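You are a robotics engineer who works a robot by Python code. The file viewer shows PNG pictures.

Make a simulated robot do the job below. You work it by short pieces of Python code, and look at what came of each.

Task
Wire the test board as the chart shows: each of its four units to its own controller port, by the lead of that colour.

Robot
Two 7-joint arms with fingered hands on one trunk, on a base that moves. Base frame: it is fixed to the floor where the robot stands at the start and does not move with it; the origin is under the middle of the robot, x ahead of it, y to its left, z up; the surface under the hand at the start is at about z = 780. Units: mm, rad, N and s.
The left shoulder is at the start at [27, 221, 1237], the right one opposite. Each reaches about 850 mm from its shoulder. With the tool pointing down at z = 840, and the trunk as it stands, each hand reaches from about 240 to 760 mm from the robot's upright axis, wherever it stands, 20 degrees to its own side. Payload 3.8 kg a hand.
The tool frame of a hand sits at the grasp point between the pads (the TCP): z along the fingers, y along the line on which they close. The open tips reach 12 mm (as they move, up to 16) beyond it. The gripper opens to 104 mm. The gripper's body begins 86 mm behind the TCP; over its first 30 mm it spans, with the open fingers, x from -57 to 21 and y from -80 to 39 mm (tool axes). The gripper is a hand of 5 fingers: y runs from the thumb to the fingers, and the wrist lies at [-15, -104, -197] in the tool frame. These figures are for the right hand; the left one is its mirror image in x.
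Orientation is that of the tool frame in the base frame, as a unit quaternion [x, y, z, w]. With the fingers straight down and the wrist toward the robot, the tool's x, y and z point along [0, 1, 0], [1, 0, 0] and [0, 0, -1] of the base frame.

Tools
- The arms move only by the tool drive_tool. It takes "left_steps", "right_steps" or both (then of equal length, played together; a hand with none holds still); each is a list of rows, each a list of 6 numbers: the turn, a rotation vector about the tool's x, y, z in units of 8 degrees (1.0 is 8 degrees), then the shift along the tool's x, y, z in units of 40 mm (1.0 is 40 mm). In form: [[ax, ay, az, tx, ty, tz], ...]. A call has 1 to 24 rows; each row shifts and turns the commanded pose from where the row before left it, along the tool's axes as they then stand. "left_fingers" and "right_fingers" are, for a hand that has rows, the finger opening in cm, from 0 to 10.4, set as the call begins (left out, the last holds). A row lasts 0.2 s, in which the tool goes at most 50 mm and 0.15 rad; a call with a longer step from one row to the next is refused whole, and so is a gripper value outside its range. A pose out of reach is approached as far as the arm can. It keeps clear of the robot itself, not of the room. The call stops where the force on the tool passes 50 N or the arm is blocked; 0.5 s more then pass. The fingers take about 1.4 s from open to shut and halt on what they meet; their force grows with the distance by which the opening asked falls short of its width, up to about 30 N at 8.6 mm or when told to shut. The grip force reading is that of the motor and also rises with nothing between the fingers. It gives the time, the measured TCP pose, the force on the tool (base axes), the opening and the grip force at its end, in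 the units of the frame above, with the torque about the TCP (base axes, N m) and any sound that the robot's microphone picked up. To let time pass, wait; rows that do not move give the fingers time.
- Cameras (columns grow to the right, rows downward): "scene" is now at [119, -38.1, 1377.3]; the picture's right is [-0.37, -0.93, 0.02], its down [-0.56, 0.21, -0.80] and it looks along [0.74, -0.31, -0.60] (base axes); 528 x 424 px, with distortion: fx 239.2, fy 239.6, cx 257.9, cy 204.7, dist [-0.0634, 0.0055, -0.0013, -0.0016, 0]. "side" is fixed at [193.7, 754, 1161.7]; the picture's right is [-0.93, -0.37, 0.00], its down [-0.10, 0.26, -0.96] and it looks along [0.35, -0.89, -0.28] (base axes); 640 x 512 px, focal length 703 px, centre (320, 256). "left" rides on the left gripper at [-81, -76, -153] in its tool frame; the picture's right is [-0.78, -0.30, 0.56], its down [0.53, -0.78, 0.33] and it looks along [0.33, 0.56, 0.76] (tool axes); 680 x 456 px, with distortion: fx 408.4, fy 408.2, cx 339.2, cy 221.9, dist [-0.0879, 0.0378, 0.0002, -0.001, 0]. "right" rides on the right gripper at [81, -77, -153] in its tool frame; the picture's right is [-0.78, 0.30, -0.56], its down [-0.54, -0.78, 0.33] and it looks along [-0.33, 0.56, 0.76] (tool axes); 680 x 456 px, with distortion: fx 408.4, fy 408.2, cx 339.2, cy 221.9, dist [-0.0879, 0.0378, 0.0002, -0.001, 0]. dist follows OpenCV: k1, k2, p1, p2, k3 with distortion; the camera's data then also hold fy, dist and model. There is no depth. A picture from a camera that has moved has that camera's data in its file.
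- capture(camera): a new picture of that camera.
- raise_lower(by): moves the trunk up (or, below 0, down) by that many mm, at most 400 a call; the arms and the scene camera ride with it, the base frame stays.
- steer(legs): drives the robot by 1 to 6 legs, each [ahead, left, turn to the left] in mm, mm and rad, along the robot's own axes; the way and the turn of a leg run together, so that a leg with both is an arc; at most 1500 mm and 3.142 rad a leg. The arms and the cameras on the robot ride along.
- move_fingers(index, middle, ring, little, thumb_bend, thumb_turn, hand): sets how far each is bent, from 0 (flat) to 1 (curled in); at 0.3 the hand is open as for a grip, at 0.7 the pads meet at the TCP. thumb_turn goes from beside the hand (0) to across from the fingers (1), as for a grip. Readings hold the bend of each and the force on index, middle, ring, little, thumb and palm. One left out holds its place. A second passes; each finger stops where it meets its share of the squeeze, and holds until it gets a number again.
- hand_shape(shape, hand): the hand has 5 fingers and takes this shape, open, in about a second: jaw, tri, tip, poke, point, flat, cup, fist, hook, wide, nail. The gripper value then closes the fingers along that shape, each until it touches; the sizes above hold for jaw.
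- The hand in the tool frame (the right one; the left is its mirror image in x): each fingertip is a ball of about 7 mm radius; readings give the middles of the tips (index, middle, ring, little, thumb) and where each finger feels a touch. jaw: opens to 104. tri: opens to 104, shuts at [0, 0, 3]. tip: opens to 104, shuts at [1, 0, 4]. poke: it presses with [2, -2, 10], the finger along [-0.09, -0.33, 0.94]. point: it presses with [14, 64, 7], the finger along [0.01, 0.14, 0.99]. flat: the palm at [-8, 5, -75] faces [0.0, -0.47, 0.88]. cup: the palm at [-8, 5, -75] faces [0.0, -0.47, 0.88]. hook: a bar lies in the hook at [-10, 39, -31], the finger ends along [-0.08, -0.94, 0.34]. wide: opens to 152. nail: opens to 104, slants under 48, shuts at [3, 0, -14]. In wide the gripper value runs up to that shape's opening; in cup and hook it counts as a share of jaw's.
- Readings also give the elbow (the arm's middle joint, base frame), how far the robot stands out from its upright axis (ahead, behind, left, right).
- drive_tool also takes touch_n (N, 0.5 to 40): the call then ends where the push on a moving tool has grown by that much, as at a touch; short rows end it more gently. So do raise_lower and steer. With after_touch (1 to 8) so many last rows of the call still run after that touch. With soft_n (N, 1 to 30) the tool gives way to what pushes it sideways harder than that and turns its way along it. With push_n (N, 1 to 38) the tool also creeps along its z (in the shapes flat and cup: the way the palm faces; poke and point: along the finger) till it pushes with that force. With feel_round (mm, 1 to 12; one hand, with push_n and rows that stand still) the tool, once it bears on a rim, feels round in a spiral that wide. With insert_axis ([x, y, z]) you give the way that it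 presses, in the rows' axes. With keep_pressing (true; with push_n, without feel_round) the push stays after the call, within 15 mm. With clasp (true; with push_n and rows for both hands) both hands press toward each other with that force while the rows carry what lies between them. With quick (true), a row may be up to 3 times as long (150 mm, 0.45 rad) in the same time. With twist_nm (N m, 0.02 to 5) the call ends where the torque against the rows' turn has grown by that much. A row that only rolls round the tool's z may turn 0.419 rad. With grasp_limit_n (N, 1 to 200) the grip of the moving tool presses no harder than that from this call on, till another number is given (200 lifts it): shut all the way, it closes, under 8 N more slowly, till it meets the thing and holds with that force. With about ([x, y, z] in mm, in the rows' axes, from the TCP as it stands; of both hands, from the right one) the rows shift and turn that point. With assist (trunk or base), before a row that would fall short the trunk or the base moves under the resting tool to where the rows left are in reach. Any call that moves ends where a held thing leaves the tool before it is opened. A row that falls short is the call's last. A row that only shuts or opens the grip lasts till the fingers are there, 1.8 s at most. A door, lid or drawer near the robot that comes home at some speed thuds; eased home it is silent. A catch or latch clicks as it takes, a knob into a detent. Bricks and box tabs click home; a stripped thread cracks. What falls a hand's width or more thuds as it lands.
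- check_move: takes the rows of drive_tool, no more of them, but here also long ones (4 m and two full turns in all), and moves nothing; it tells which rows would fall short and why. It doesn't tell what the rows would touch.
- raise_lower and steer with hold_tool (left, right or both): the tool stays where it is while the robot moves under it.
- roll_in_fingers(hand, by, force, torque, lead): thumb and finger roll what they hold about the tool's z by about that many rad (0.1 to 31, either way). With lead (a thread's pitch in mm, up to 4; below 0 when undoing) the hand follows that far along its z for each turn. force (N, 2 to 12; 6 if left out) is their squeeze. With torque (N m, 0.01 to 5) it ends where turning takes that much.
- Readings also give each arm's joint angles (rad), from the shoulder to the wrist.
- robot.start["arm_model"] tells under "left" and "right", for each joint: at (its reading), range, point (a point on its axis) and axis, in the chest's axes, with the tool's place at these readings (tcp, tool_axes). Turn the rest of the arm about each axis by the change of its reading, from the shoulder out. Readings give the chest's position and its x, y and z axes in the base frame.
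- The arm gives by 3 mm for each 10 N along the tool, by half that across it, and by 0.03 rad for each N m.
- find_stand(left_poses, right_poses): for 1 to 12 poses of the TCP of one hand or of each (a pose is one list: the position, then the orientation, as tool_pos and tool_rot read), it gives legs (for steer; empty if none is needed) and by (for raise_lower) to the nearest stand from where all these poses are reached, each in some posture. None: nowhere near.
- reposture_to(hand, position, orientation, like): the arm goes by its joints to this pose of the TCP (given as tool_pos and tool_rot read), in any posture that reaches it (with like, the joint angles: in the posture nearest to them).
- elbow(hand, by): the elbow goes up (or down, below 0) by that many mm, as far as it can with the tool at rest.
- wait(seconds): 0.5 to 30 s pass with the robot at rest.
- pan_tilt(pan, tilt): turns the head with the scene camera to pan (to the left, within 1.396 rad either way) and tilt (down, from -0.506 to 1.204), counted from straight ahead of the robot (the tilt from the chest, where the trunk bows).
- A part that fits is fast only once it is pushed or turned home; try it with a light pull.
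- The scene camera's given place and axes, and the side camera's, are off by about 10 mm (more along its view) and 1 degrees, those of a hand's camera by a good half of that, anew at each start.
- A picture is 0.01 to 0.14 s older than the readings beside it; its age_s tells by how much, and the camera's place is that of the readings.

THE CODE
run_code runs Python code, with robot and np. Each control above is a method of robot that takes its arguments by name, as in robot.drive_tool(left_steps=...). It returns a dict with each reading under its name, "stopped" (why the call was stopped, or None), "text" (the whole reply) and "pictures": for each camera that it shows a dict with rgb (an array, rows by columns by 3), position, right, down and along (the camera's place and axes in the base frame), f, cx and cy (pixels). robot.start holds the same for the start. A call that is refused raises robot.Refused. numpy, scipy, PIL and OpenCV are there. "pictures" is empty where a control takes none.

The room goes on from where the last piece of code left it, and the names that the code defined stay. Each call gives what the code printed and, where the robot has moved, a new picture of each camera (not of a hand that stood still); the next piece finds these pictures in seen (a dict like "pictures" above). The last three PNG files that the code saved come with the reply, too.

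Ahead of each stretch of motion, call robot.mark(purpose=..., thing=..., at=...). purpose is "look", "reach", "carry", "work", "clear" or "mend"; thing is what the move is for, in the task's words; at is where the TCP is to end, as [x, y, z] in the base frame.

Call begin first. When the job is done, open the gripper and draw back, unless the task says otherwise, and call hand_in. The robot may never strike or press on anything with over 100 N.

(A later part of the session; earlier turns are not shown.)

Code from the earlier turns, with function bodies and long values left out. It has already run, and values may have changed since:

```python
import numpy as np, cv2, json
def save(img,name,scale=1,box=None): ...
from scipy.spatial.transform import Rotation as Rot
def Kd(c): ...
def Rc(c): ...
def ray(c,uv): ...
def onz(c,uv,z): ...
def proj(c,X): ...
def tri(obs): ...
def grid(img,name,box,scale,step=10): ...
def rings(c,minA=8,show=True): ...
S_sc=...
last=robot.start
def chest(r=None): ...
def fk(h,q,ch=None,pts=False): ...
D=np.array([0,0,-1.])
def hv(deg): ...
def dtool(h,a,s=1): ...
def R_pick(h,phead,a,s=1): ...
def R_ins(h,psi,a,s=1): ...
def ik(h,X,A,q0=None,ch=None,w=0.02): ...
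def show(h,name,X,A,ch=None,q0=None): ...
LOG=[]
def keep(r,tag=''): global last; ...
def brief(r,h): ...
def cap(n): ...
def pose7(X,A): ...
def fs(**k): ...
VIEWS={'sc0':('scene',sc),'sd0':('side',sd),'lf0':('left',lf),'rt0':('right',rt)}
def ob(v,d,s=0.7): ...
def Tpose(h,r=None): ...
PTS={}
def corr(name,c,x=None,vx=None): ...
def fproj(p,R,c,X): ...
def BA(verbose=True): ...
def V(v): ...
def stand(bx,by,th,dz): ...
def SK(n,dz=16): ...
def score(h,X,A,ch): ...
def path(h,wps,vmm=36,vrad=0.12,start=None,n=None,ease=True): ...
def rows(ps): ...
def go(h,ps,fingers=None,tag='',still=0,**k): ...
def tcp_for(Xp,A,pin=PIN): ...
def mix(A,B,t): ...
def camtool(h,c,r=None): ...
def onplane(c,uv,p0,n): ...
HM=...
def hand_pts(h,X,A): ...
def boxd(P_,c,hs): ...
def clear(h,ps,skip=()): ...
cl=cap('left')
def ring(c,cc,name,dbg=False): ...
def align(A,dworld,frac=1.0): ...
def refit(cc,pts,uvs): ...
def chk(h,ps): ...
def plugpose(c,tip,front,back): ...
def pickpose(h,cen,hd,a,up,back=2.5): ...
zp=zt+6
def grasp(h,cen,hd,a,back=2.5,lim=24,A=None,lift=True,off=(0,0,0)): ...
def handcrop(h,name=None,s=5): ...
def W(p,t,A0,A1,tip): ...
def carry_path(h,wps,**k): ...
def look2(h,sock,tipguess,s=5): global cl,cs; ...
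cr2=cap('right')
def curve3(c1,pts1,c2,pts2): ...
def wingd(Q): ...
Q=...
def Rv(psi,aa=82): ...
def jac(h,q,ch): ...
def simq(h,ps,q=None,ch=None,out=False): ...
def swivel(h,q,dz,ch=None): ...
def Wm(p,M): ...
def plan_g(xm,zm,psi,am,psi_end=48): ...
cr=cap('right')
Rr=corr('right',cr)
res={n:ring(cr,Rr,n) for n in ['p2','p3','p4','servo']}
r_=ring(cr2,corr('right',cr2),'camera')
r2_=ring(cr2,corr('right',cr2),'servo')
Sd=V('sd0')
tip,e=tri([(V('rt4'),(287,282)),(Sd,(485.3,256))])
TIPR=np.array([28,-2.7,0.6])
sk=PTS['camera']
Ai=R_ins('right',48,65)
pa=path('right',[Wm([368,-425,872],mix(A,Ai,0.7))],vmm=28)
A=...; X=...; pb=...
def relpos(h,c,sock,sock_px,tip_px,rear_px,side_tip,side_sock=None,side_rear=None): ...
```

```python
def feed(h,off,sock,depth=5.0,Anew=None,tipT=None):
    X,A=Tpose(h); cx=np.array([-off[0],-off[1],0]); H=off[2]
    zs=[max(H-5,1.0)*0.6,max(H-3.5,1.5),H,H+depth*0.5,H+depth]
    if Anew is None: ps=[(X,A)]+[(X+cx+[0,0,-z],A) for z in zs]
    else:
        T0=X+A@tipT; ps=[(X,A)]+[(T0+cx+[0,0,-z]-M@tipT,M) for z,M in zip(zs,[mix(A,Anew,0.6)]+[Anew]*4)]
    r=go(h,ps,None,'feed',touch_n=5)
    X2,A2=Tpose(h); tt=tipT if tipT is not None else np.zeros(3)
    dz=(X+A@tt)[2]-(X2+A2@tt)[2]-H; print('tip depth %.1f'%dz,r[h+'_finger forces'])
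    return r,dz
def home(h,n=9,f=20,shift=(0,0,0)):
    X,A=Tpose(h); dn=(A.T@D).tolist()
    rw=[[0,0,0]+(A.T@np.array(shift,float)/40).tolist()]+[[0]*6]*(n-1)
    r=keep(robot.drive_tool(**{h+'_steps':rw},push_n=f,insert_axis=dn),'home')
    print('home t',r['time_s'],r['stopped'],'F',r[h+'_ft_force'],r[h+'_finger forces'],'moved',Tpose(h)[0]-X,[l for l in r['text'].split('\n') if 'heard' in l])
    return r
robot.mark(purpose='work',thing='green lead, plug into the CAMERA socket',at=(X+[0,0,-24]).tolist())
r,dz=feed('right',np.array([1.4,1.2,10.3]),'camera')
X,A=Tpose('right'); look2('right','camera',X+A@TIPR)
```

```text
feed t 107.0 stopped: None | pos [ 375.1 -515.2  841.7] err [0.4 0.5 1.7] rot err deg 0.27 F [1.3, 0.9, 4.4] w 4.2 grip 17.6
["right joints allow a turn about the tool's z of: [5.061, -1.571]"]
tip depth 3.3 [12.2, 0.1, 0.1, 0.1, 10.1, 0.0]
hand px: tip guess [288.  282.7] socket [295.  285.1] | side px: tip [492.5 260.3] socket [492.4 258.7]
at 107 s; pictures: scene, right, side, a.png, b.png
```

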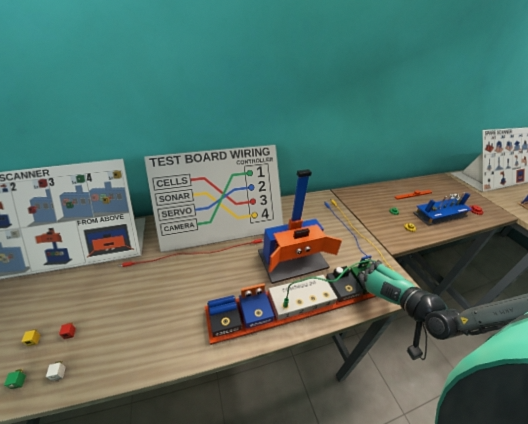

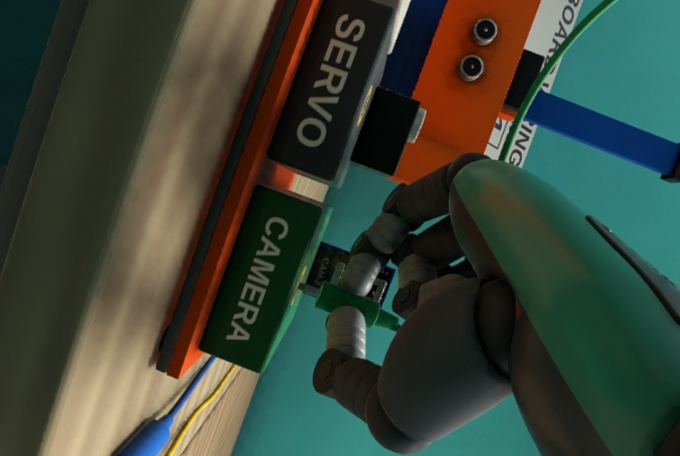

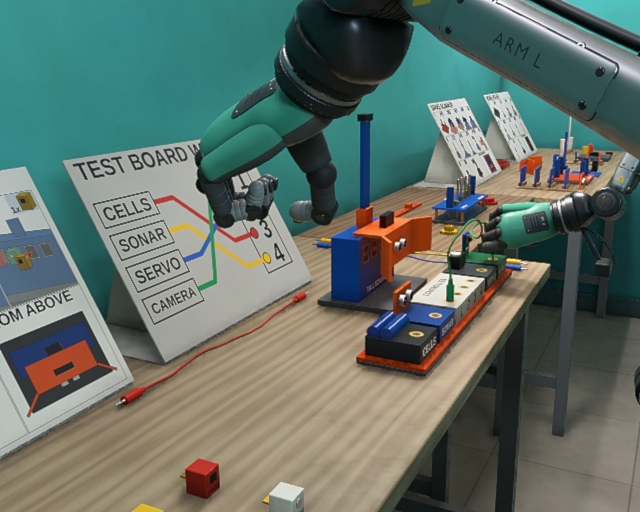

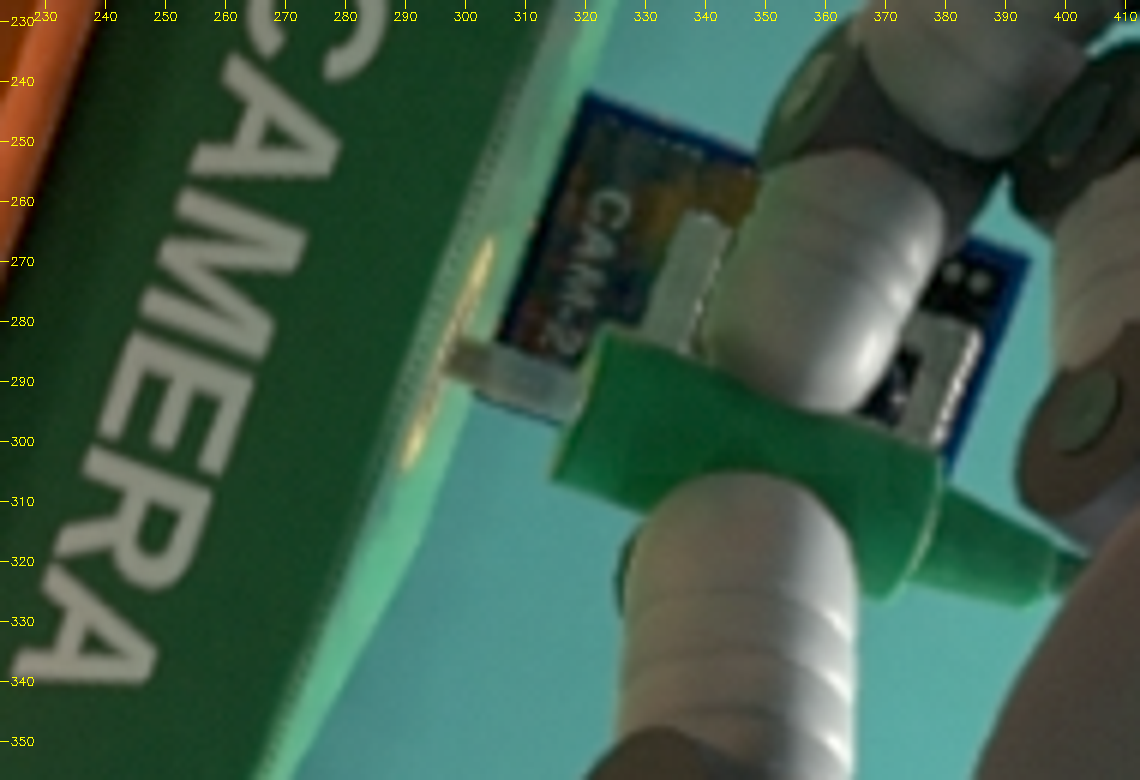

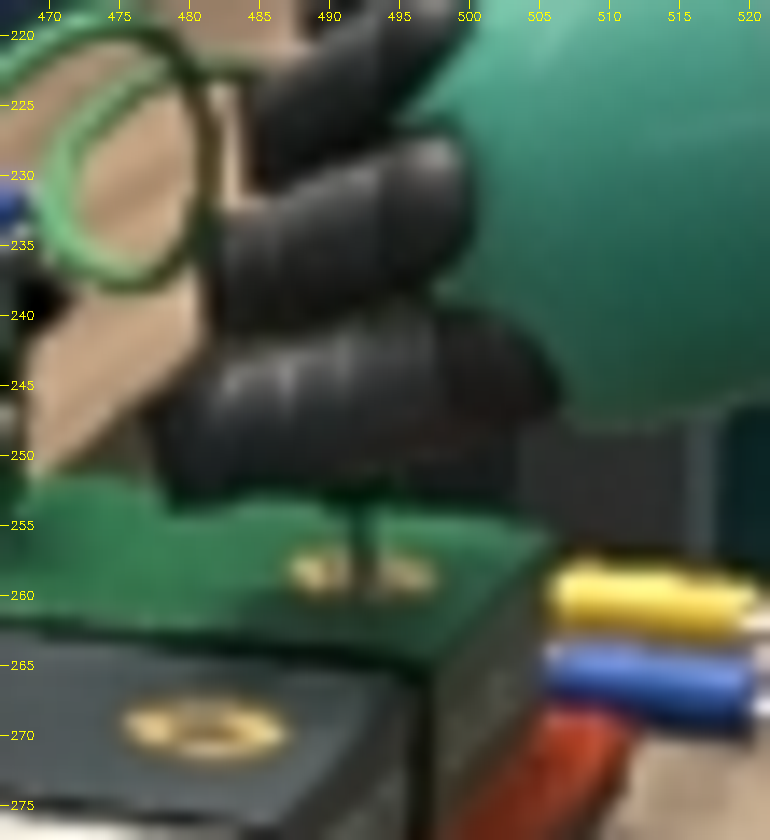

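```python
r=home('right',n=10,f=20)
X,A=Tpose('right'); look2('right','camera',X+A@TIPR)
```

```text
home t 109.9 None F [-5.3, 0.4, 15.5] [21.9, 0.0, 0.0, 0.1, 26.0, 0.1] moved [ -0.5  -0.5 -13.3] ['heard: snap']
hand px: tip guess [287.3 285.2] socket [324.5 297. ] | side px: tip [492.4 267.2] socket [492.4 258.7]
at 110 s; pictures: scene, right, side, a.png, b.png
```

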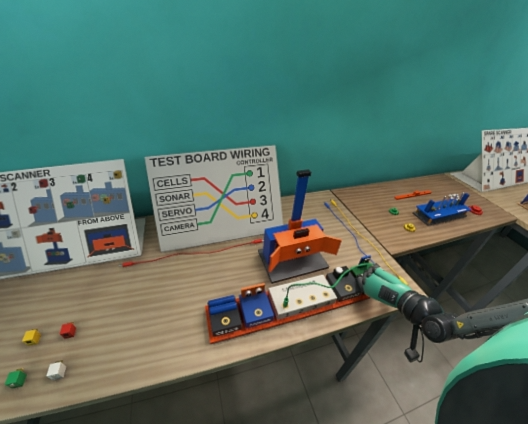

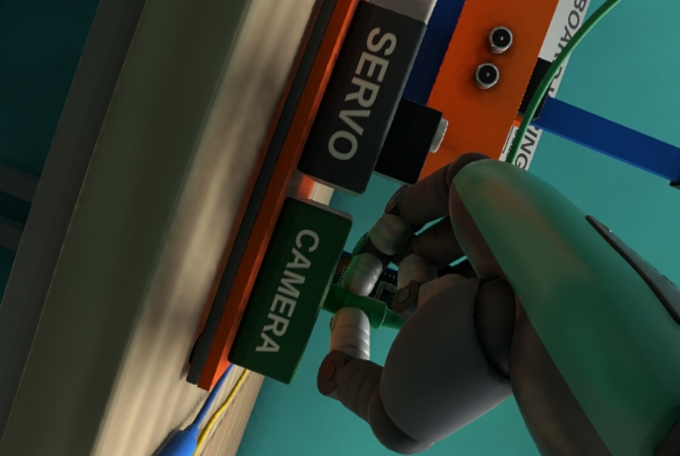

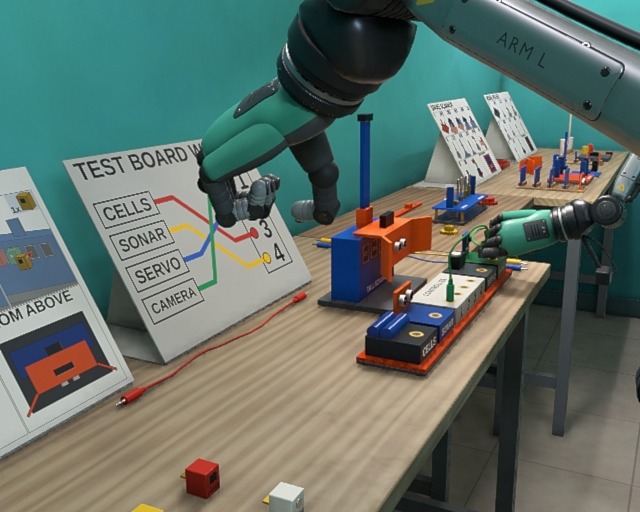

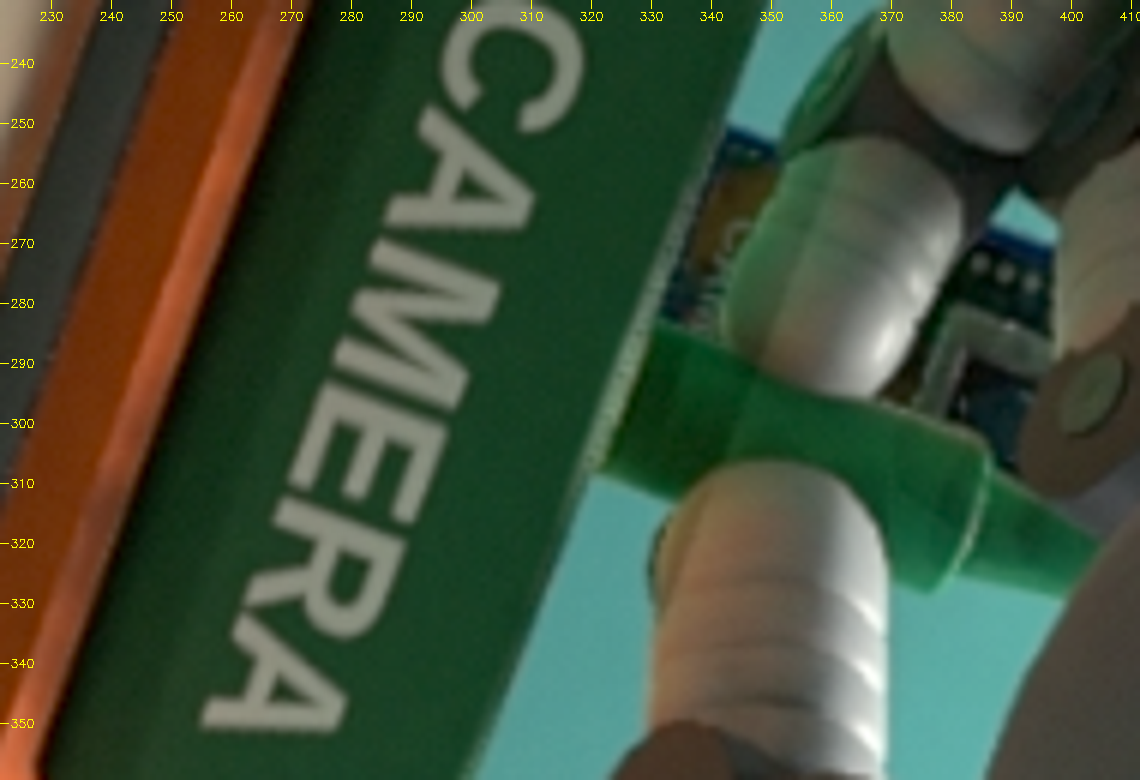

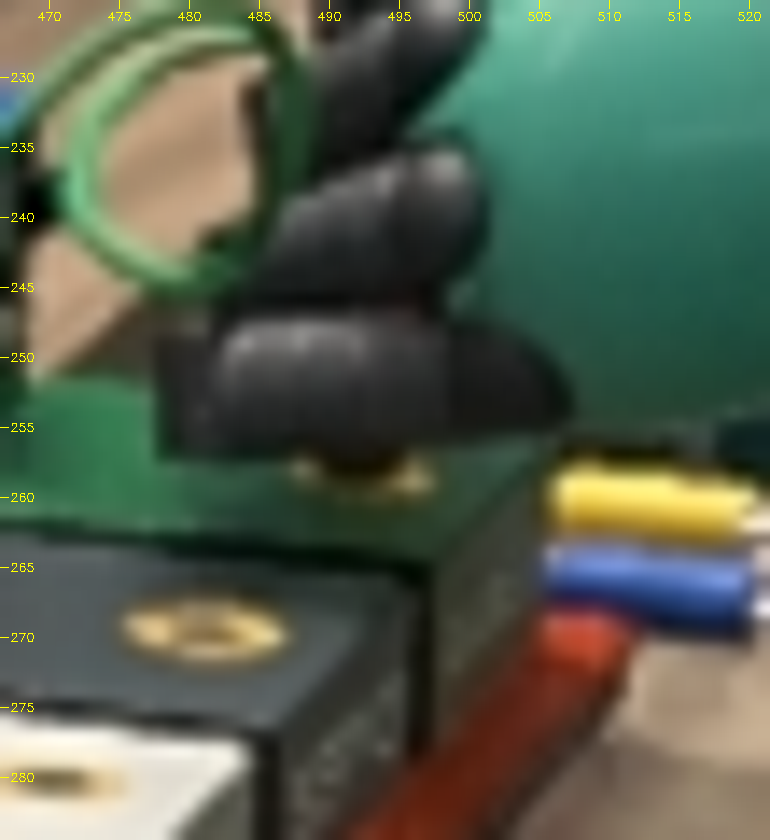

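```python
def pull(h,n=6,f=3):
    X,A=Tpose(h); up=(A.T@-D).tolist()
    r=keep(robot.drive_tool(**{h+'_steps':[[0]*6]*n},push_n=f,insert_axis=up),'pull')
    print('pull t',r['time_s'],r['stopped'],'F',r[h+'_ft_force'],r[h+'_finger forces'],'moved',Tpose(h)[0]-X,[l for l in r['text'].split('\n') if 'heard' in l])
    return r
r=pull('right')
X,A=Tpose('right'); look2('right','camera',X+A@TIPR)
```

```text
pull t 111.2 None F [-2.0, 1.3, -4.9] [19.5, 0.0, 0.0, 0.0, 20.4, 0.0] moved [-1.5 -0.3  2.7] []
hand px: tip guess [285.6 284.7] socket [317.6 292.7] | side px: tip [493.4 265.9] socket [492.4 258.7]
at 111 s; pictures: scene, right, side, a.png, b.png
```

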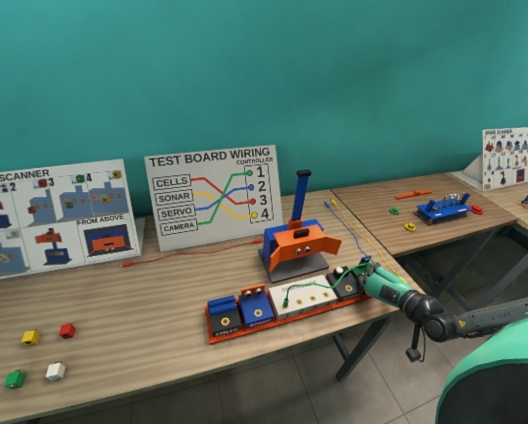

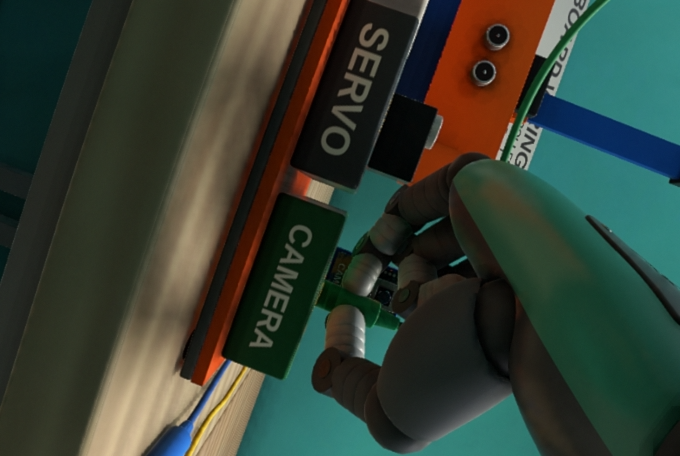

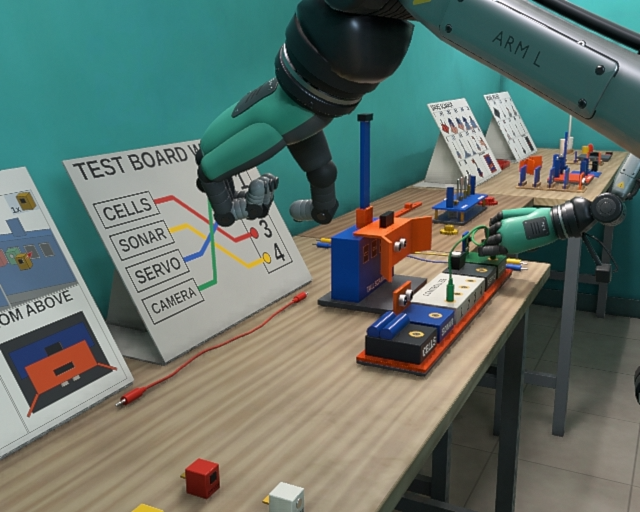

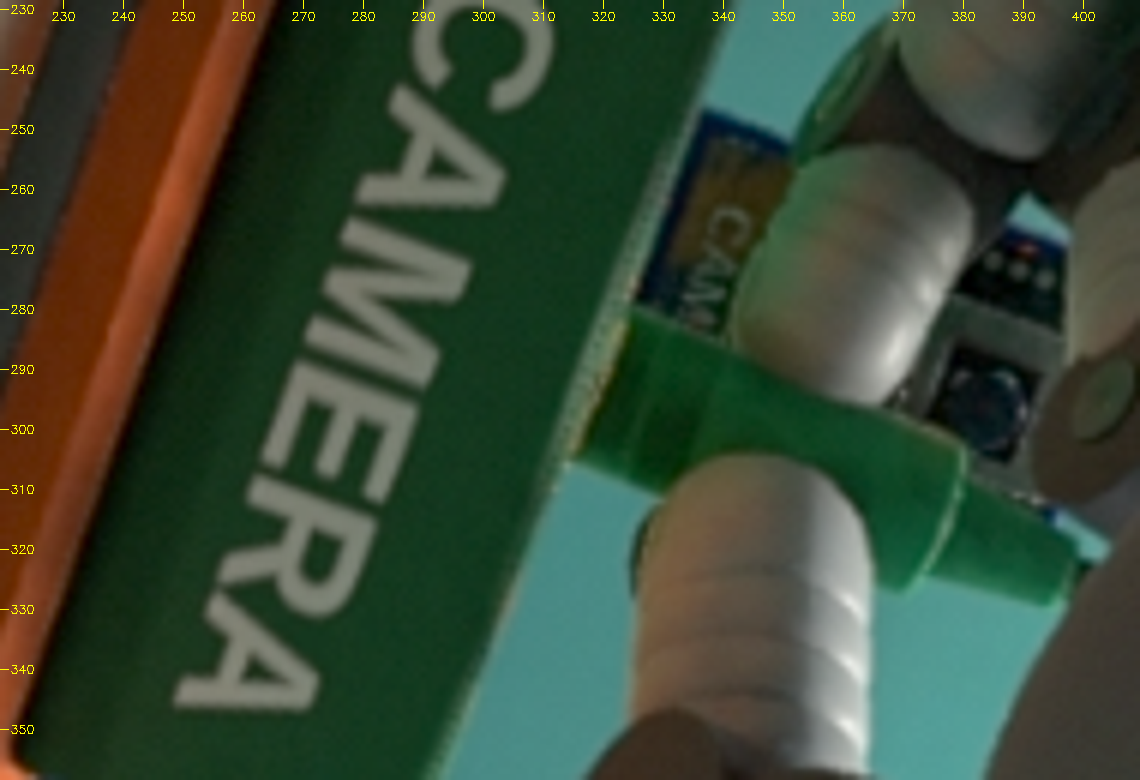

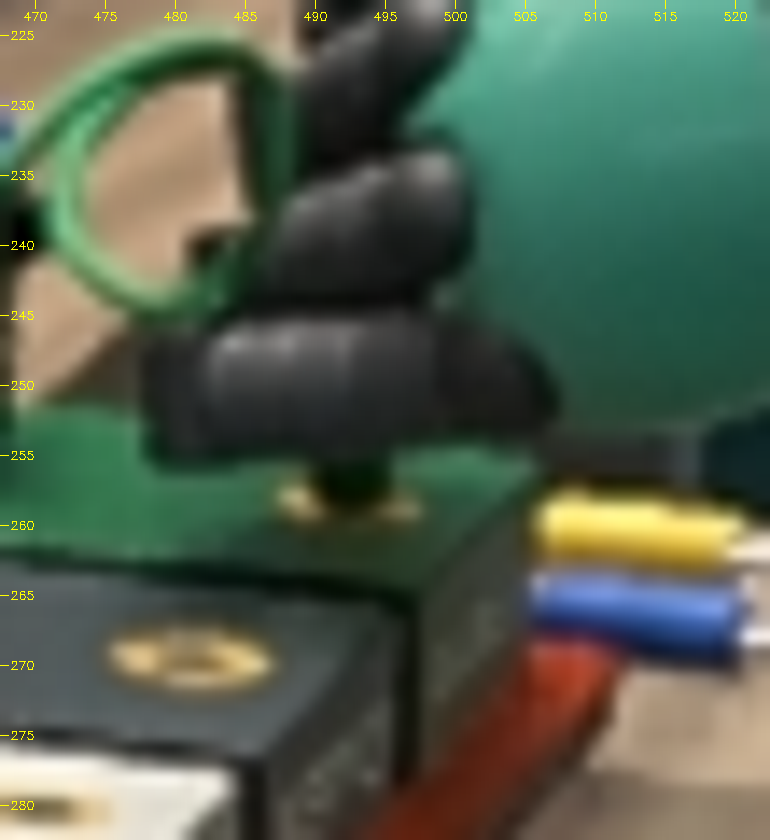

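```python
pg=[r for t,r in LOG if t=='pre gL']
r0=pg[0]; print(r0['pictures'].keys())
grid(r0['pictures']['side']['rgb'],'a.png',(235,280,355,410),8)
grid(np.clip((r0['pictures']['right']['rgb']/255.)**0.7*255,0,255),'b.png',(290,140,520,456),3.5,20)
X,A=Tpose('right',r0)
Q,rr=hand_pts('right',X,A); print(np.round(proj(Sd,Q[:15]),1).tolist())
fs(right_poses=[pose7(*pickpose('right',[677,135,zp],76,62,0)),pose7(PTS['cells']+[10,0,15],R_ins('right',50,65))])
fs(right_poses=[pose7(*pickpose('right',[747,-623,zp],-6,62,0))])
fs(right_poses=[pose7(*pickpose('right',[747,-623,zp],-6,62,0)),pose7(PTS['p2']+[10,0,15],R_ins('right',88,65))])
```

```text
dict_keys([])
Traceback (most recent call last):
  File "code76", line 4, in <module>
    grid(r0['pictures']['side']['rgb'],'a.png',(235,280,355,410),8)
         ~~~~~~~~~~~~~~^^^^^^^^
KeyError: 'side'
at 111 s; pictures: none, as the robot has not moved
```

```python
cs=cap('side'); c_l=cap('left')
grid(np.clip((cs['rgb']/255.)**0.7*255,0,255),'a.png',(185,100,355,240),6)
X,A=Tpose('left')
Q,rr=hand_pts('left',X,A); print(np.round(proj(Sd,Q[:15]),1).tolist())
print(np.round(proj(corr('left',c_l),Q[:15]),1).tolist())
grid(np.clip((c_l['rgb']/255.)**0.7*255,0,255),'b.png',(170,120,390,456),3.2,20)
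fs(right_poses=[pose7(*pickpose('right',[677,135,zp],76,62,0)),pose7(PTS['cells']+[10,0,15],R_ins('right',50,65))])
fs(right_poses=[pose7(*pickpose('right',[747,-623,zp],-6,62,0))])
fs(right_poses=[pose7(*pickpose('right',[747,-623,zp],-6,62,0)),pose7(PTS['p2']+[10,0,15],R_ins('right',88,65))])
```

```text
[[264.4, 208.5], [246.2, 195.7], [224.1, 172.0], [209.2, 120.9], [295.2, 208.9], [320.0, 210.3], [325.2, 173.4], [308.7, 121.4], [249.4, 194.3], [207.6, 187.3], [245.1, 198.0], [203.4, 192.4], [235.2, 198.5], [205.1, 191.9], [185.4, 156.1]]
[[316.2, 269.6], [296.1, 232.6], [258.2, 183.9], [172.9, 115.9], [329.7, 327.7], [346.1, 379.6], [292.8, 402.1], [157.9, 366.5], [250.9, 266.6], [223.8, 201.8], [208.5, 291.1], [181.9, 229.8], [161.6, 304.5], [133.2, 263.7], [62.1, 223.2]]
{'text': 'legs: [[150.0, 150.0, 0.0]]\nby: 0.0', 'legs': [[150.0, 150.0, 0.0]], 'by': 0.0}
{'text': 'legs: [[75.0, -75.0, 0.0]]\nby: -300.0', 'legs': [[75.0, -75.0, 0.0]], 'by': -300.0}
{'text': 'legs: [[225.0, 75.0, 0.0]]\nby: -200.0', 'legs': [[225.0, 75.0, 0.0]], 'by': -200.0}
at 111 s; pictures: scene, side, a.png, b.png
```

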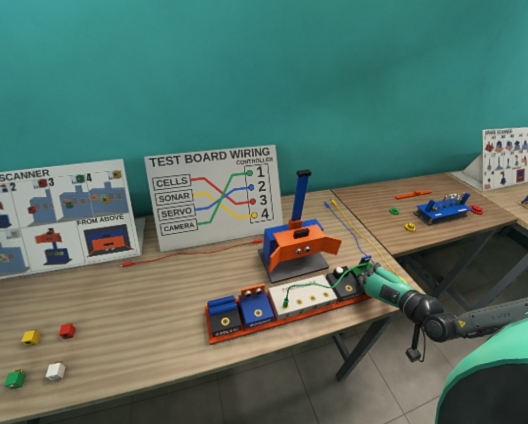

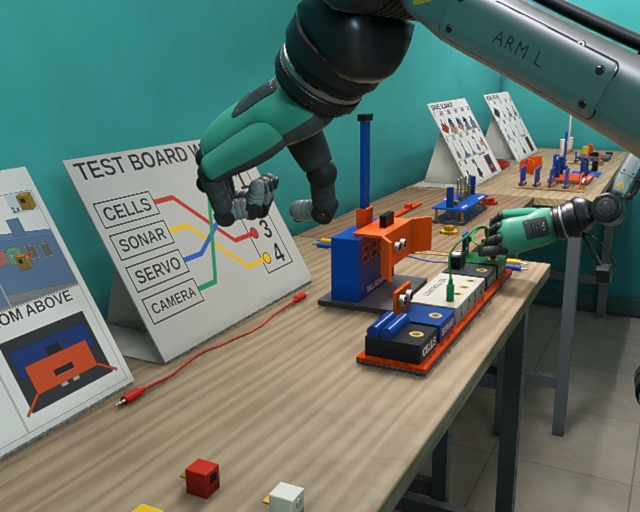

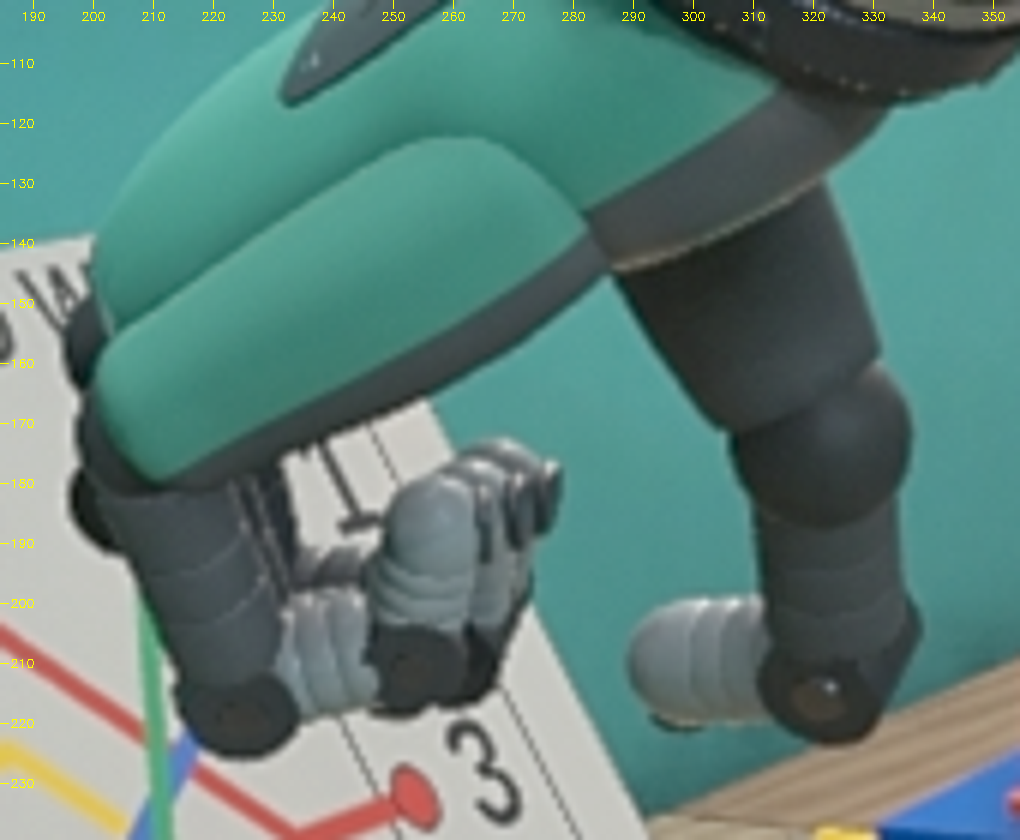

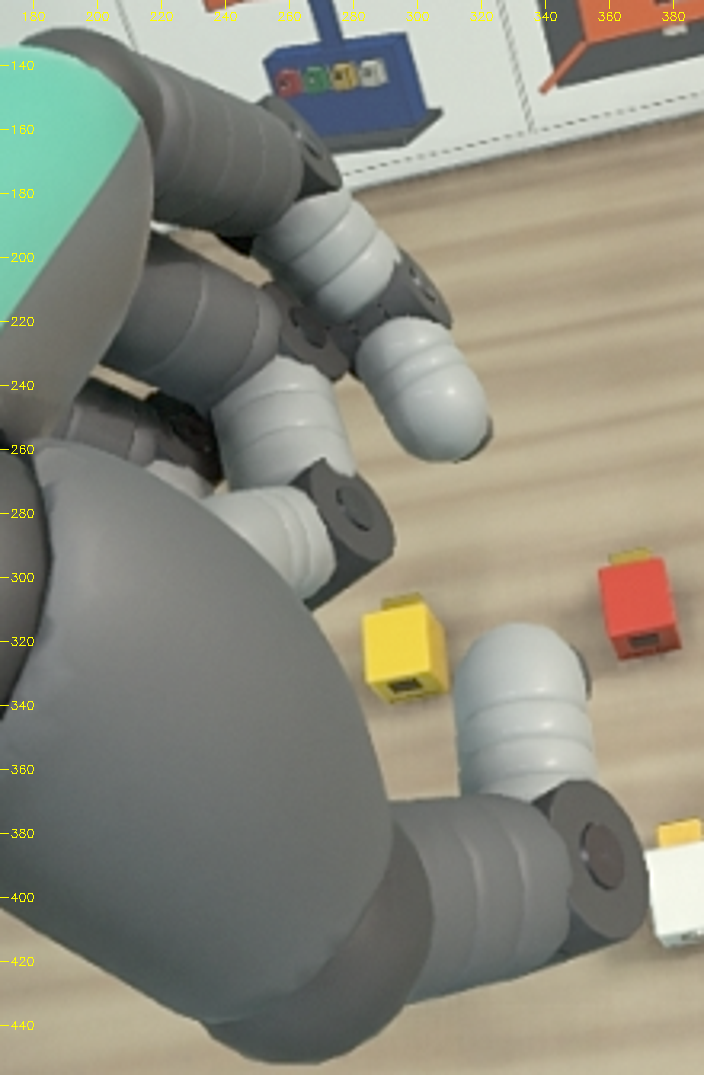

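```python
ct=camtool('left',c_l); st=dict(Sd); R_=A.T@Rc(Sd); st.update(position=A.T@(Sd['position']-X),right=R_[:,0],down=R_[:,1],along=R_[:,2])
for n,uv,xs in [('idxDIP',(301.5,210),(-11,-14)),('idxPIP',(266,165),(-14,-18)),('midPIP',(265.5,221),(1,4)),('midDIP',(280.5,279),(0,3)),('thbIP',(357.5,387),(-10,-13))]:
    print(n,[onplane(ct,uv,[x,0,0],[1,0,0]) for x in xs])
for n,uv,xs in [('litPIP',(224.5,219),(48,52)),('litDIP',(254,212),(45,48)),('thbIP',(321,215),(6,8)),('thbMCP',(321,173),(-2,)),('idxPIP',(206,183),(-8,)),('litMCP',(212,165),(48,)),('idxMCP',(207,156),(10,-10))]:
    print(n,[onplane(st,uv,[x,0,0],[1,0,0]) for x in xs])
print(last['left_fingertips'])
```

```text
idxDIP [array([-11. ,  32.2, -21.7]), array([-14. ,  27.5, -27.1])]
idxPIP [array([-14. ,  43.5, -43.2]), array([-18. ,  36.3, -49.4])]
midPIP [array([  1. ,  30.3, -31.8]), array([  4. ,  34.2, -27.6])]
midDIP [array([  0. ,   1.4, -33.2]), array([  3. ,   4.2, -29. ])]
thbIP [array([-10. , -42.6, -21.4]), array([-13. , -43.9, -26.7])]
litPIP [array([ 48. ,  16.4, -40.8]), array([ 52. ,  14.1, -43.9])]
litDIP [array([ 45. ,  -6. , -46.2]), array([ 48. ,  -7.5, -48.5])]
thbIP [array([  6. , -40.5, -17.4]), array([  8. , -41.2, -18.9])]
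thbMCP [array([ -2. , -42.5, -49.5])]
idxPIP [array([ -8. ,  56.1, -31.9])]
litMCP [array([ 48. ,  15.2, -85.7])]
idxMCP [array([ 10. ,  38.8, -68.4]), array([-10. ,  50.2, -55.7])]
[[-2.1, 20.2, -13.9], [8.2, -4.3, -48.8], [25.7, -6.6, -56.0], [36.1, -8.2, -61.3], [-2.4, -20.7, -15.2]]
at 111 s; pictures: none, as the robot has not moved
```

```python
HM[0]=((-3,17,-14),7); HM[1]=((-4,32,-20),8); HM[2]=((-6,48,-38),9); HM[8]=((10,3,-32),8); HM[9]=((11,33,-31),9); HM[10]=((26,-2,-40),8); HM[11]=((28,25,-38),9); HM[12]=((40,-5,-44),8); HM[13]=((43,17,-40),8); HM[14]=((46,18,-82),12)
sc3=cap('scene'); Sc3=corr('scene',sc3)
X,A=Tpose('right')
hdir=A[:,2].copy(); hdir[2]=0; hdir/=np.linalg.norm(hdir)
def tiltf(A,deg):   # fingers lean forward (toward the tool's y heading)
    y=A[:,1].copy(); y[2]=0; y/=np.linalg.norm(y); return Rot.from_rotvec(np.cross(D,y)*np.radians(deg)).as_matrix()@A
Arake=tiltf(R_pick('right',95,70),12)
A1=R_ins('right',48,55)
for xm,zm in ((420,985),(440,975)):
    wps=[(X-hdir*24+[0,0,20],A1),(X-hdir*40+[0,0,95],mix(A1,Arake,0.25)),(np.array([xm,-300,zm]),mix(A1,Arake,0.65)),(np.array([490,-80,1000.]),mix(A1,Arake,0.95)),(np.array([540,50,1000.]),Arake)]
    ps=path('right',wps,vmm=42,vrad=0.13); ps=[ps[0]]*3+ps
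    simq('right',ps,out=True); chk('right',ps); clear('right',ps)
```

```text
code64:18: RuntimeWarning: divide by zero encountered in scalar divide
  dq=J.T@np.linalg.solve(J@J.T+1e-4*np.eye(6),e); q=np.clip(q+dq*min(1,0.2/np.abs(dq).max()),lo,hi)
end q [-1.15, 2.57, 1.02, 1.85, 0.63, -0.74, 2.02] elbow [ 274. -360. 1313.] max err 89 max j2 2.57 min margin 0.00
23 rows: right hand would fall short: row 22, 23 (row 22: joint 1, 2 at its end (1 is at the shoulder); short by 37.0 mm and 0.017 rad; another posture of the arm reaches the last pose; with assist the robot looks for a place from which the rows are in reach)
{'board': (6, 0, 5), 'servo': (19, 3, 2), 'pcb': (23, 0, 1)}
end q [-1.15, 2.57, 1.02, 1.85, 0.63, -0.74, 2.02] elbow [ 274. -360. 1313.] max err 89 max j2 2.57 min margin 0.00
23 rows: right hand would fall short: row 22, 23 (row 22: joint 1, 2 at its end (1 is at the shoulder); short by 38.0 mm and 0.017 rad; another posture of the arm reaches the last pose; with assist the robot looks for a place from which the rows are in reach)
{'board': (6, 0, 5), 'servo': (19, 3, 2), 'pcb': (23, 0, 1)}
at 111 s; pictures: scene, side
```

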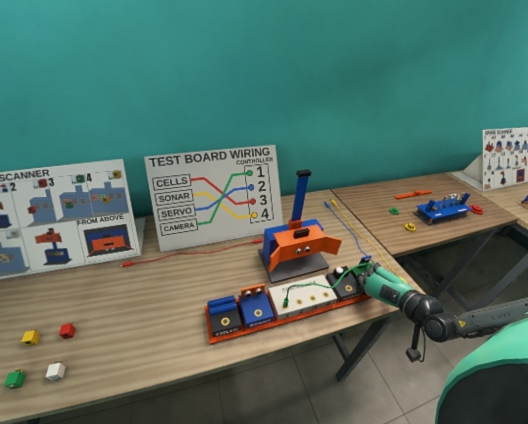

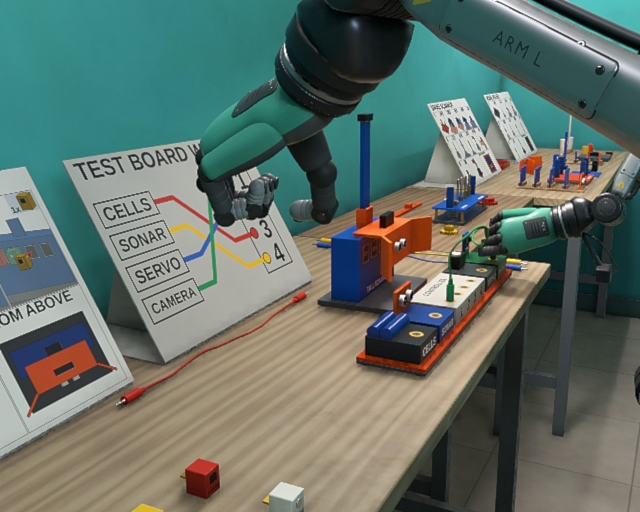

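```python
import warnings; warnings.filterwarnings('ignore')
pa=path('right',[(X-hdir*24+[0,0,20],A1),(X-hdir*40+[0,0,95],mix(A1,Arake,0.25))],vmm=36,vrad=0.13); pa=[pa[0]]*3+pa
pb=path('right',[(np.array([420,-300,985.]),mix(A1,Arake,0.65)),(np.array([490,-80,1000.]),mix(A1,Arake,0.95)),(np.array([540,50,1000.]),Arake)],start=pa[-1],vmm=42,vrad=0.13)
tr=simq('right',pa,out=True)
for dz in (-150,-220,-280):
    q,el=swivel('right',tr[-1][0],dz); print(dz,np.round(q,2).tolist(),el); simq('right',pb,q,out=True)
```

```text
end q [-0.09, 2.2, -1.0, 2.17, -1.29, -0.68, 2.3] elbow [  65. -472. 1384.] max err 0 max j2 2.20 min margin 0.34
-150 [1.54, 2.15, -2.05, 2.17, 1.2, -0.09, -0.72] [-111.6 -480.3 1234.3]
end q [1.87, 0.44, -2.08, 1.82, 0.64, -0.75, 1.96] elbow [ 297. -323. 1289.] max err 3 max j2 2.18 min margin 0.00
-220 [1.94, 2.31, -2.25, 2.17, 1.37, -0.35, -1.07] [-139.1 -452.3 1162.8]
end q [1.88, 0.44, -2.08, 1.82, 0.64, -0.75, 1.96] elbow [ 297. -323. 1289.] max err 30 max j2 2.30 min margin 0.00
-280 [2.2, 2.48, -2.32, 2.17, 1.32, -0.57, -1.18] [-144.8 -418.8 1102.6]
end q [1.88, 0.44, -2.08, 1.82, 0.64, -0.75, 1.96] elbow [ 297. -323. 1290.] max err 64 max j2 2.46 min margin 0.00
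at 111 s; pictures: none, as the robot has not moved
```

```python
grid(sc3['rgb'],'a.png',(270,245,390,315),9)
grid(cs['rgb'],'b.png',(435,205,515,305),9)
import itertools,time
t0=time.time(); out=[]
for psi,am,xm,zm in itertools.product((0,20,45,75),(55,75,95),(330,380),(900,960)):
    M1=R_ins('right',48,62); M2=R_ins('right',psi,am)
    wps=[(X-hdir*24+[0,0,16],M1),(np.array([xm-5,-450,zm-10.]),mix(M1,M2,0.5)),(np.array([xm+10,-320,zm]),M2),(np.array([xm+50,-170,zm+10.]),mix(M2,Arake,0.3)),(np.array([540,50,980.]),Arake)]
    ps=path('right',wps,vmm=50,vrad=0.15); tr=simq('right',ps)
    out.append((psi,am,xm,zm,round(max(t[2] for t in tr)),np.round(tr[-1][0],1).tolist(),round(tr[-1][1][2]),len(ps)))
for o in out:
    if o[5][1]<1.2: print(o)
print(time.time()-t0)
```

```text
(0, 55, 330, 900, 0, [0.5, 0.1, -0.6, 1.8, 0.1, -1.2, 0.7], 983, 18)
(0, 55, 330, 960, 23, [0.5, 0.0, -0.5, 1.8, 0.1, -1.2, 0.6], 980, 18)
(0, 55, 380, 900, 0, [0.5, 0.0, -0.6, 1.8, 0.1, -1.2, 0.6], 982, 18)
(0, 55, 380, 960, 0, [0.5, -0.0, -0.5, 1.8, 0.1, -1.2, 0.6], 979, 18)
(0, 75, 330, 900, 0, [0.4, -0.1, -0.5, 1.8, 0.0, -1.3, 0.5], 975, 20)
(0, 75, 330, 960, 3, [0.4, -0.2, -0.4, 1.8, 0.0, -1.3, 0.4], 974, 20)
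(0, 75, 380, 900, 0, [0.4, -0.1, -0.5, 1.8, 0.0, -1.3, 0.5], 975, 20)
(0, 75, 380, 960, 0, [0.4, -0.1, -0.4, 1.8, 0.0, -1.3, 0.5], 974, 20)
(0, 95, 330, 900, 0, [0.4, -0.2, -0.4, 1.8, -0.0, -1.3, 0.4], 975, 23)
(0, 95, 330, 960, 0, [0.4, -0.2, -0.4, 1.8, -0.0, -1.3, 0.3], 976, 23)
(0, 95, 380, 900, 0, [0.4, -0.2, -0.4, 1.8, -0.0, -1.3, 0.4], 975, 23)
(0, 95, 380, 960, 0, [0.4, -0.2, -0.4, 1.8, -0.0, -1.3, 0.3], 976, 23)
(20, 55, 330, 900, 0, [0.5, 0.1, -0.6, 1.8, 0.1, -1.2, 0.7], 983, 17)
(20, 55, 330, 960, 50, [0.5, 0.0, -0.5, 1.8, 0.1, -1.2, 0.6], 979, 17)
(20, 55, 380, 900, 0, [0.5, 0.0, -0.6, 1.8, 0.1, -1.2, 0.6], 982, 17)
(20, 55, 380, 960, 0, [0.5, -0.0, -0.5, 1.8, 0.1, -1.2, 0.6], 978, 17)
(20, 75, 330, 900, 0, [0.4, -0.1, -0.5, 1.8, 0.0, -1.3, 0.5], 976, 19)
(20, 75, 330, 960, 7, [0.4, -0.1, -0.4, 1.8, 0.0, -1.3, 0.5], 975, 19)
(20, 75, 380, 900, 0, [0.4, -0.1, -0.5, 1.8, 0.0, -1.3, 0.5], 975, 19)
(20, 75, 380, 960, 0, [0.4, -0.1, -0.4, 1.8, 0.0, -1.3, 0.5], 974, 19)
(20, 95, 330, 900, 0, [0.4, -0.2, -0.4, 1.8, -0.0, -1.3, 0.4], 974, 22)
(20, 95, 330, 960, 0, [0.4, -0.2, -0.4, 1.8, -0.0, -1.3, 0.4], 976, 22)
(20, 95, 380, 900, 0, [0.4, -0.2, -0.4, 1.8, -0.0, -1.3, 0.4], 975, 22)
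(20, 95, 380, 960, 0, [0.4, -0.2, -0.4, 1.8, -0.0, -1.3, 0.4], 976, 22)
(45, 55, 330, 900, 5, [0.5, 0.1, -0.6, 1.8, 0.1, -1.2, 0.7], 985, 17)
(45, 55, 330, 960, 91, [0.5, 0.0, -0.5, 1.8, 0.1, -1.2, 0.6], 980, 18)
(45, 55, 380, 900, 0, [0.5, 0.1, -0.6, 1.8, 0.1, -1.2, 0.7], 983, 17)
(45, 55, 380, 960, 17, [0.5, 0.0, -0.5, 1.8, 0.1, -1.2, 0.6], 979, 18)
(45, 75, 330, 900, 0, [0.5, -0.0, -0.5, 1.8, 0.1, -1.2, 0.6], 979, 19)
(45, 75, 330, 960, 43, [0.5, -0.0, -0.5, 1.8, 0.1, -1.2, 0.6], 977, 20)
(45, 75, 380, 900, 0, [0.5, -0.0, -0.5, 1.8, 0.1, -1.2, 0.6], 979, 18)
(45, 75, 380, 960, 0, [0.4, -0.1, -0.5, 1.8, 0.1, -1.2, 0.5], 976, 19)
(45, 95, 330, 900, 0, [0.4, -0.1, -0.4, 1.8, 0.0, -1.3, 0.5], 975, 21)
(45, 95, 330, 960, 0, [0.4, -0.1, -0.4, 1.8, 0.0, -1.3, 0.4], 974, 22)
(45, 95, 380, 900, 0, [0.4, -0.1, -0.4, 1.8, 0.0, -1.3, 0.5], 975, 21)
(45, 95, 380, 960, 0, [0.4, -0.1, -0.4, 1.8, 0.0, -1.3, 0.4], 974, 22)
(75, 55, 330, 900, 0, [0.5, 0.1, -0.6, 1.8, 0.1, -1.2, 0.7], 986, 18)
(75, 55, 380, 900, 0, [0.5, 0.1, -0.6, 1.8, 0.1, -1.2, 0.7], 986, 18)
(75, 75, 330, 900, 0, [0.6, 0.1, -0.6, 1.8, 0.2, -1.2, 0.7], 990, 20)
(75, 75, 330, 960, 45, [0.5, 0.1, -0.6, 1.8, 0.1, -1.2, 0.7], 985, 21)
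(75, 75, 380, 900, 0, [0.6, 0.1, -0.6, 1.8, 0.2, -1.2, 0.8], 992, 20)
(75, 75, 380, 960, 0, [0.5, 0.1, -0.6, 1.8, 0.1, -1.2, 0.7], 985, 21)
(75, 95, 330, 900, 0, [0.5, 0.1, -0.6, 1.8, 0.1, -1.2, 0.7], 983, 22)
(75, 95, 330, 960, 0, [0.5, 0.0, -0.6, 1.8, 0.1, -1.2, 0.6], 982, 23)
(75, 95, 380, 900, 0, [0.5, 0.1, -0.6, 1.8, 0.1, -1.2, 0.7], 983, 22)
(75, 95, 380, 960, 0, [0.5, 0.0, -0.6, 1.8, 0.1, -1.2, 0.7], 983, 23)
6.05607271194458
at 111 s; pictures: a.png, b.png
```

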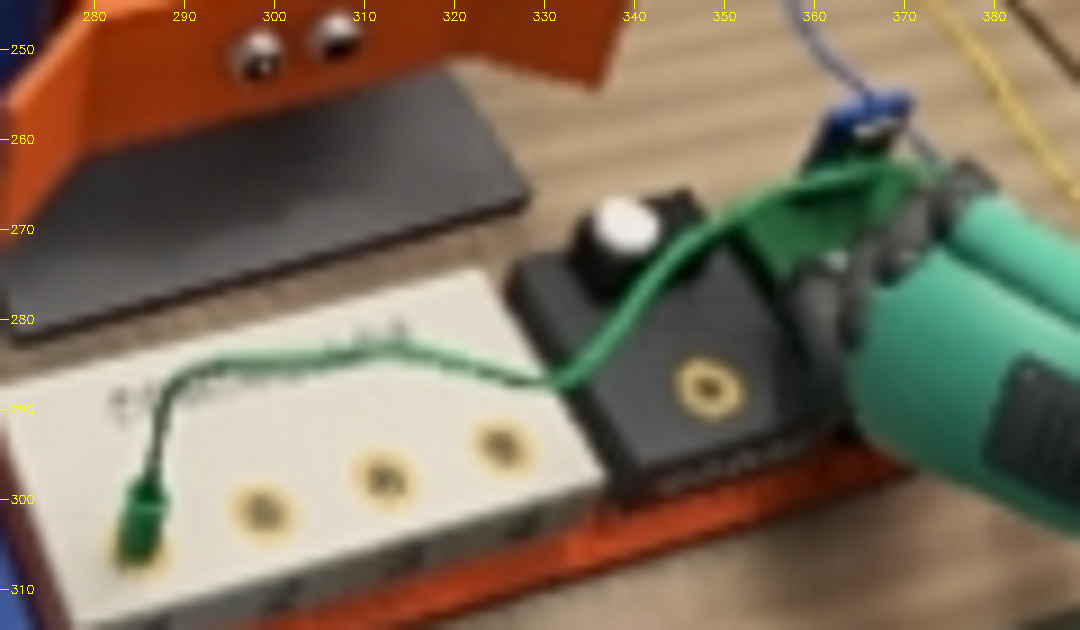

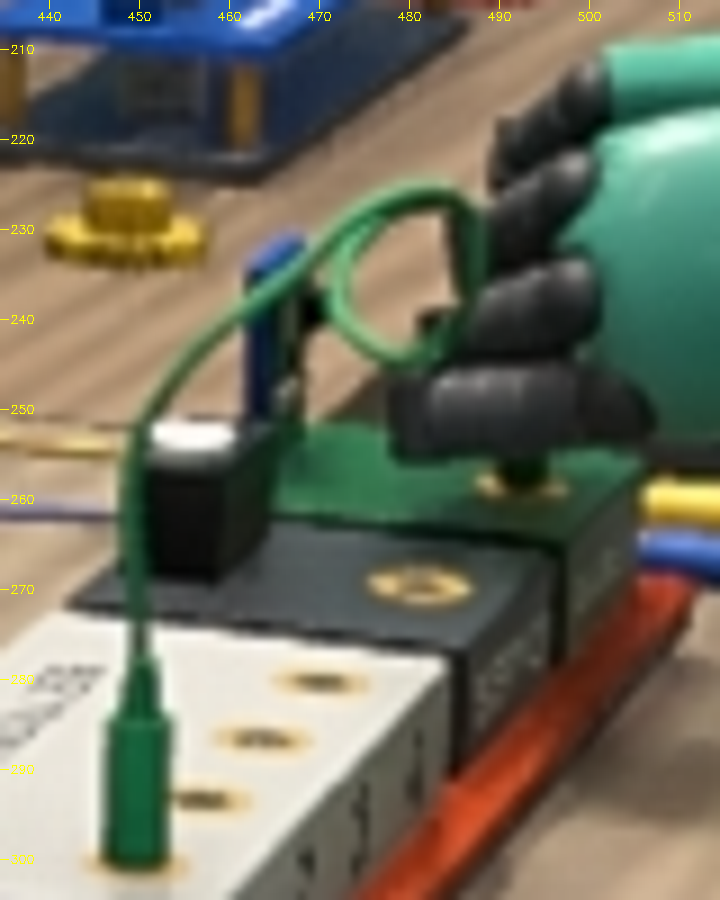

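```python
c1=curve3(Sc3,[(287,294),(289,287.5),(295,285),(305,284),(313,283.5)],Sd,[(450,276),(449.3,262),(450,252),(455,244),(463,238.5),(470,232),(477,227),(483,225.5)])
c2=curve3(Sc3,[(322,285.5),(331,287),(336,283)],Sd,[(483,225.5),(487,228),(487.5,236),(484,242),(479,244.5),(475,243),(472.5,239)])
c3=curve3(Sc3,[(342,274),(352,268),(364,263.5),(371,263.5)],Sd,[(479,244.5),(475,243),(472.3,238),(473,232),(477,228),(483,226),(490,228)])
GARCH=np.array(c1+c2+c3)
```

```text
(287, 294) [449.7 270.9] [ 390.8 -248.   865.5] [0.0, 0.0]
(289, 287.5) [449.8 255.3] [ 392.3 -251.   888.6] [0.0, 0.0]
(295, 285) [449.8 255.3] [ 396.  -269.6  883.6] [0.0, 0.0]
(305, 284) [449.4 264.1] [ 403.1 -305.5  859.4] [0.0, 0.0]
(313, 283.5) [449.8 271.3] [ 408.2 -336.4  838.7] [0.0, 0.0]
(322, 285.5) [484.9 226.7] [ 351.4 -306.7  923.5] [0.0, 0.0]
(331, 287) [487.5 235.8] [ 351.1 -335.9  902.6] [0.0, 0.0]
(336, 283) [487.2 231.4] [ 354.  -350.9  906.2] [0.0, 0.0]
(342, 274) [473.  239.3] [ 383.7 -398.5  879.8] [0.0, 0.0]
(352, 268) [472.6 235.4] [ 391.1 -437.2  877.2] [0.0, 0.0]
(364, 263.5) [472.4 237.5] [ 400.6 -492.8  859.9] [0.0, 0.0]
(371, 263.5) [474.4 241.9] [ 402.  -526.4  843.6] [0.0, 0.0]
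at 111 s; pictures: none, as the robot has not moved
```

```python
X,A=Tpose('right')
M1=R_ins('right',48,62); M2=R_ins('right',20,68)
wps=[(X-hdir*28+[0,0,16],M1),(np.array([338,-470,940.]),mix(M1,M2,0.5)),(np.array([375,-330,975.]),M2),(np.array([440,-160,985.]),mix(M2,Arake,0.35)),(np.array([540,40,990.]),Arake)]
ps=path('right',wps,vmm=44,vrad=0.14); ps=[ps[0]]*3+ps
simq('right',ps,out=True); clear('right',ps)
ARCH=np.array([(389,-246,860),(392,-251,889),(380,-272,910),(365,-292,922),(351,-307,924),(351,-336,903),(362,-365,890),(384,-398,880),(391,-437,877),(385,-470,885),(370,-500,880)])
def archd(h,ps): return [round(float((np.linalg.norm(hand_pts(h,*p)[0][:,None]-ARCH[None],axis=2)-hand_pts(h,*p)[1][:,None]).min())) for p in ps]
print(archd('right',ps))
if chk('right',ps):
    robot.mark(purpose='clear',thing='green lead, plug in the CAMERA socket',at=ps[9][0].tolist())
    r=go('right',ps,2.6,'clear R'); print(r['right_joint angles'],r['right_elbow'])
    grid(cap('side')['rgb'],'b.png',(400,205,540,330),7)
```

```text
end q [0.45, -0.05, -0.45, 1.83, 0.07, -1.28, 0.51] elbow [ 161. -193.  977.] max err 7 max j2 1.98 min margin 0.00
{'board': (6, 0, 5), 'servo': (19, 3, 2), 'pcb': (23, 0, 1)}
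[3, 3, 3, 3, 18, 28, 51, 63, 51, 59, 48, 51, 68, 92, 121, 147, 174, 202, 230, 256, 273, 277, 274]
22 rows: right hand would fall short: row 9, 11 (row 9: joint 4 at its end (1 is at the shoulder); short by 33.0 mm and 0.052 rad; another posture of the arm reaches the last pose; with assist the robot looks for a place from which the rows are in reach)
at 111 s; pictures: scene, side
```

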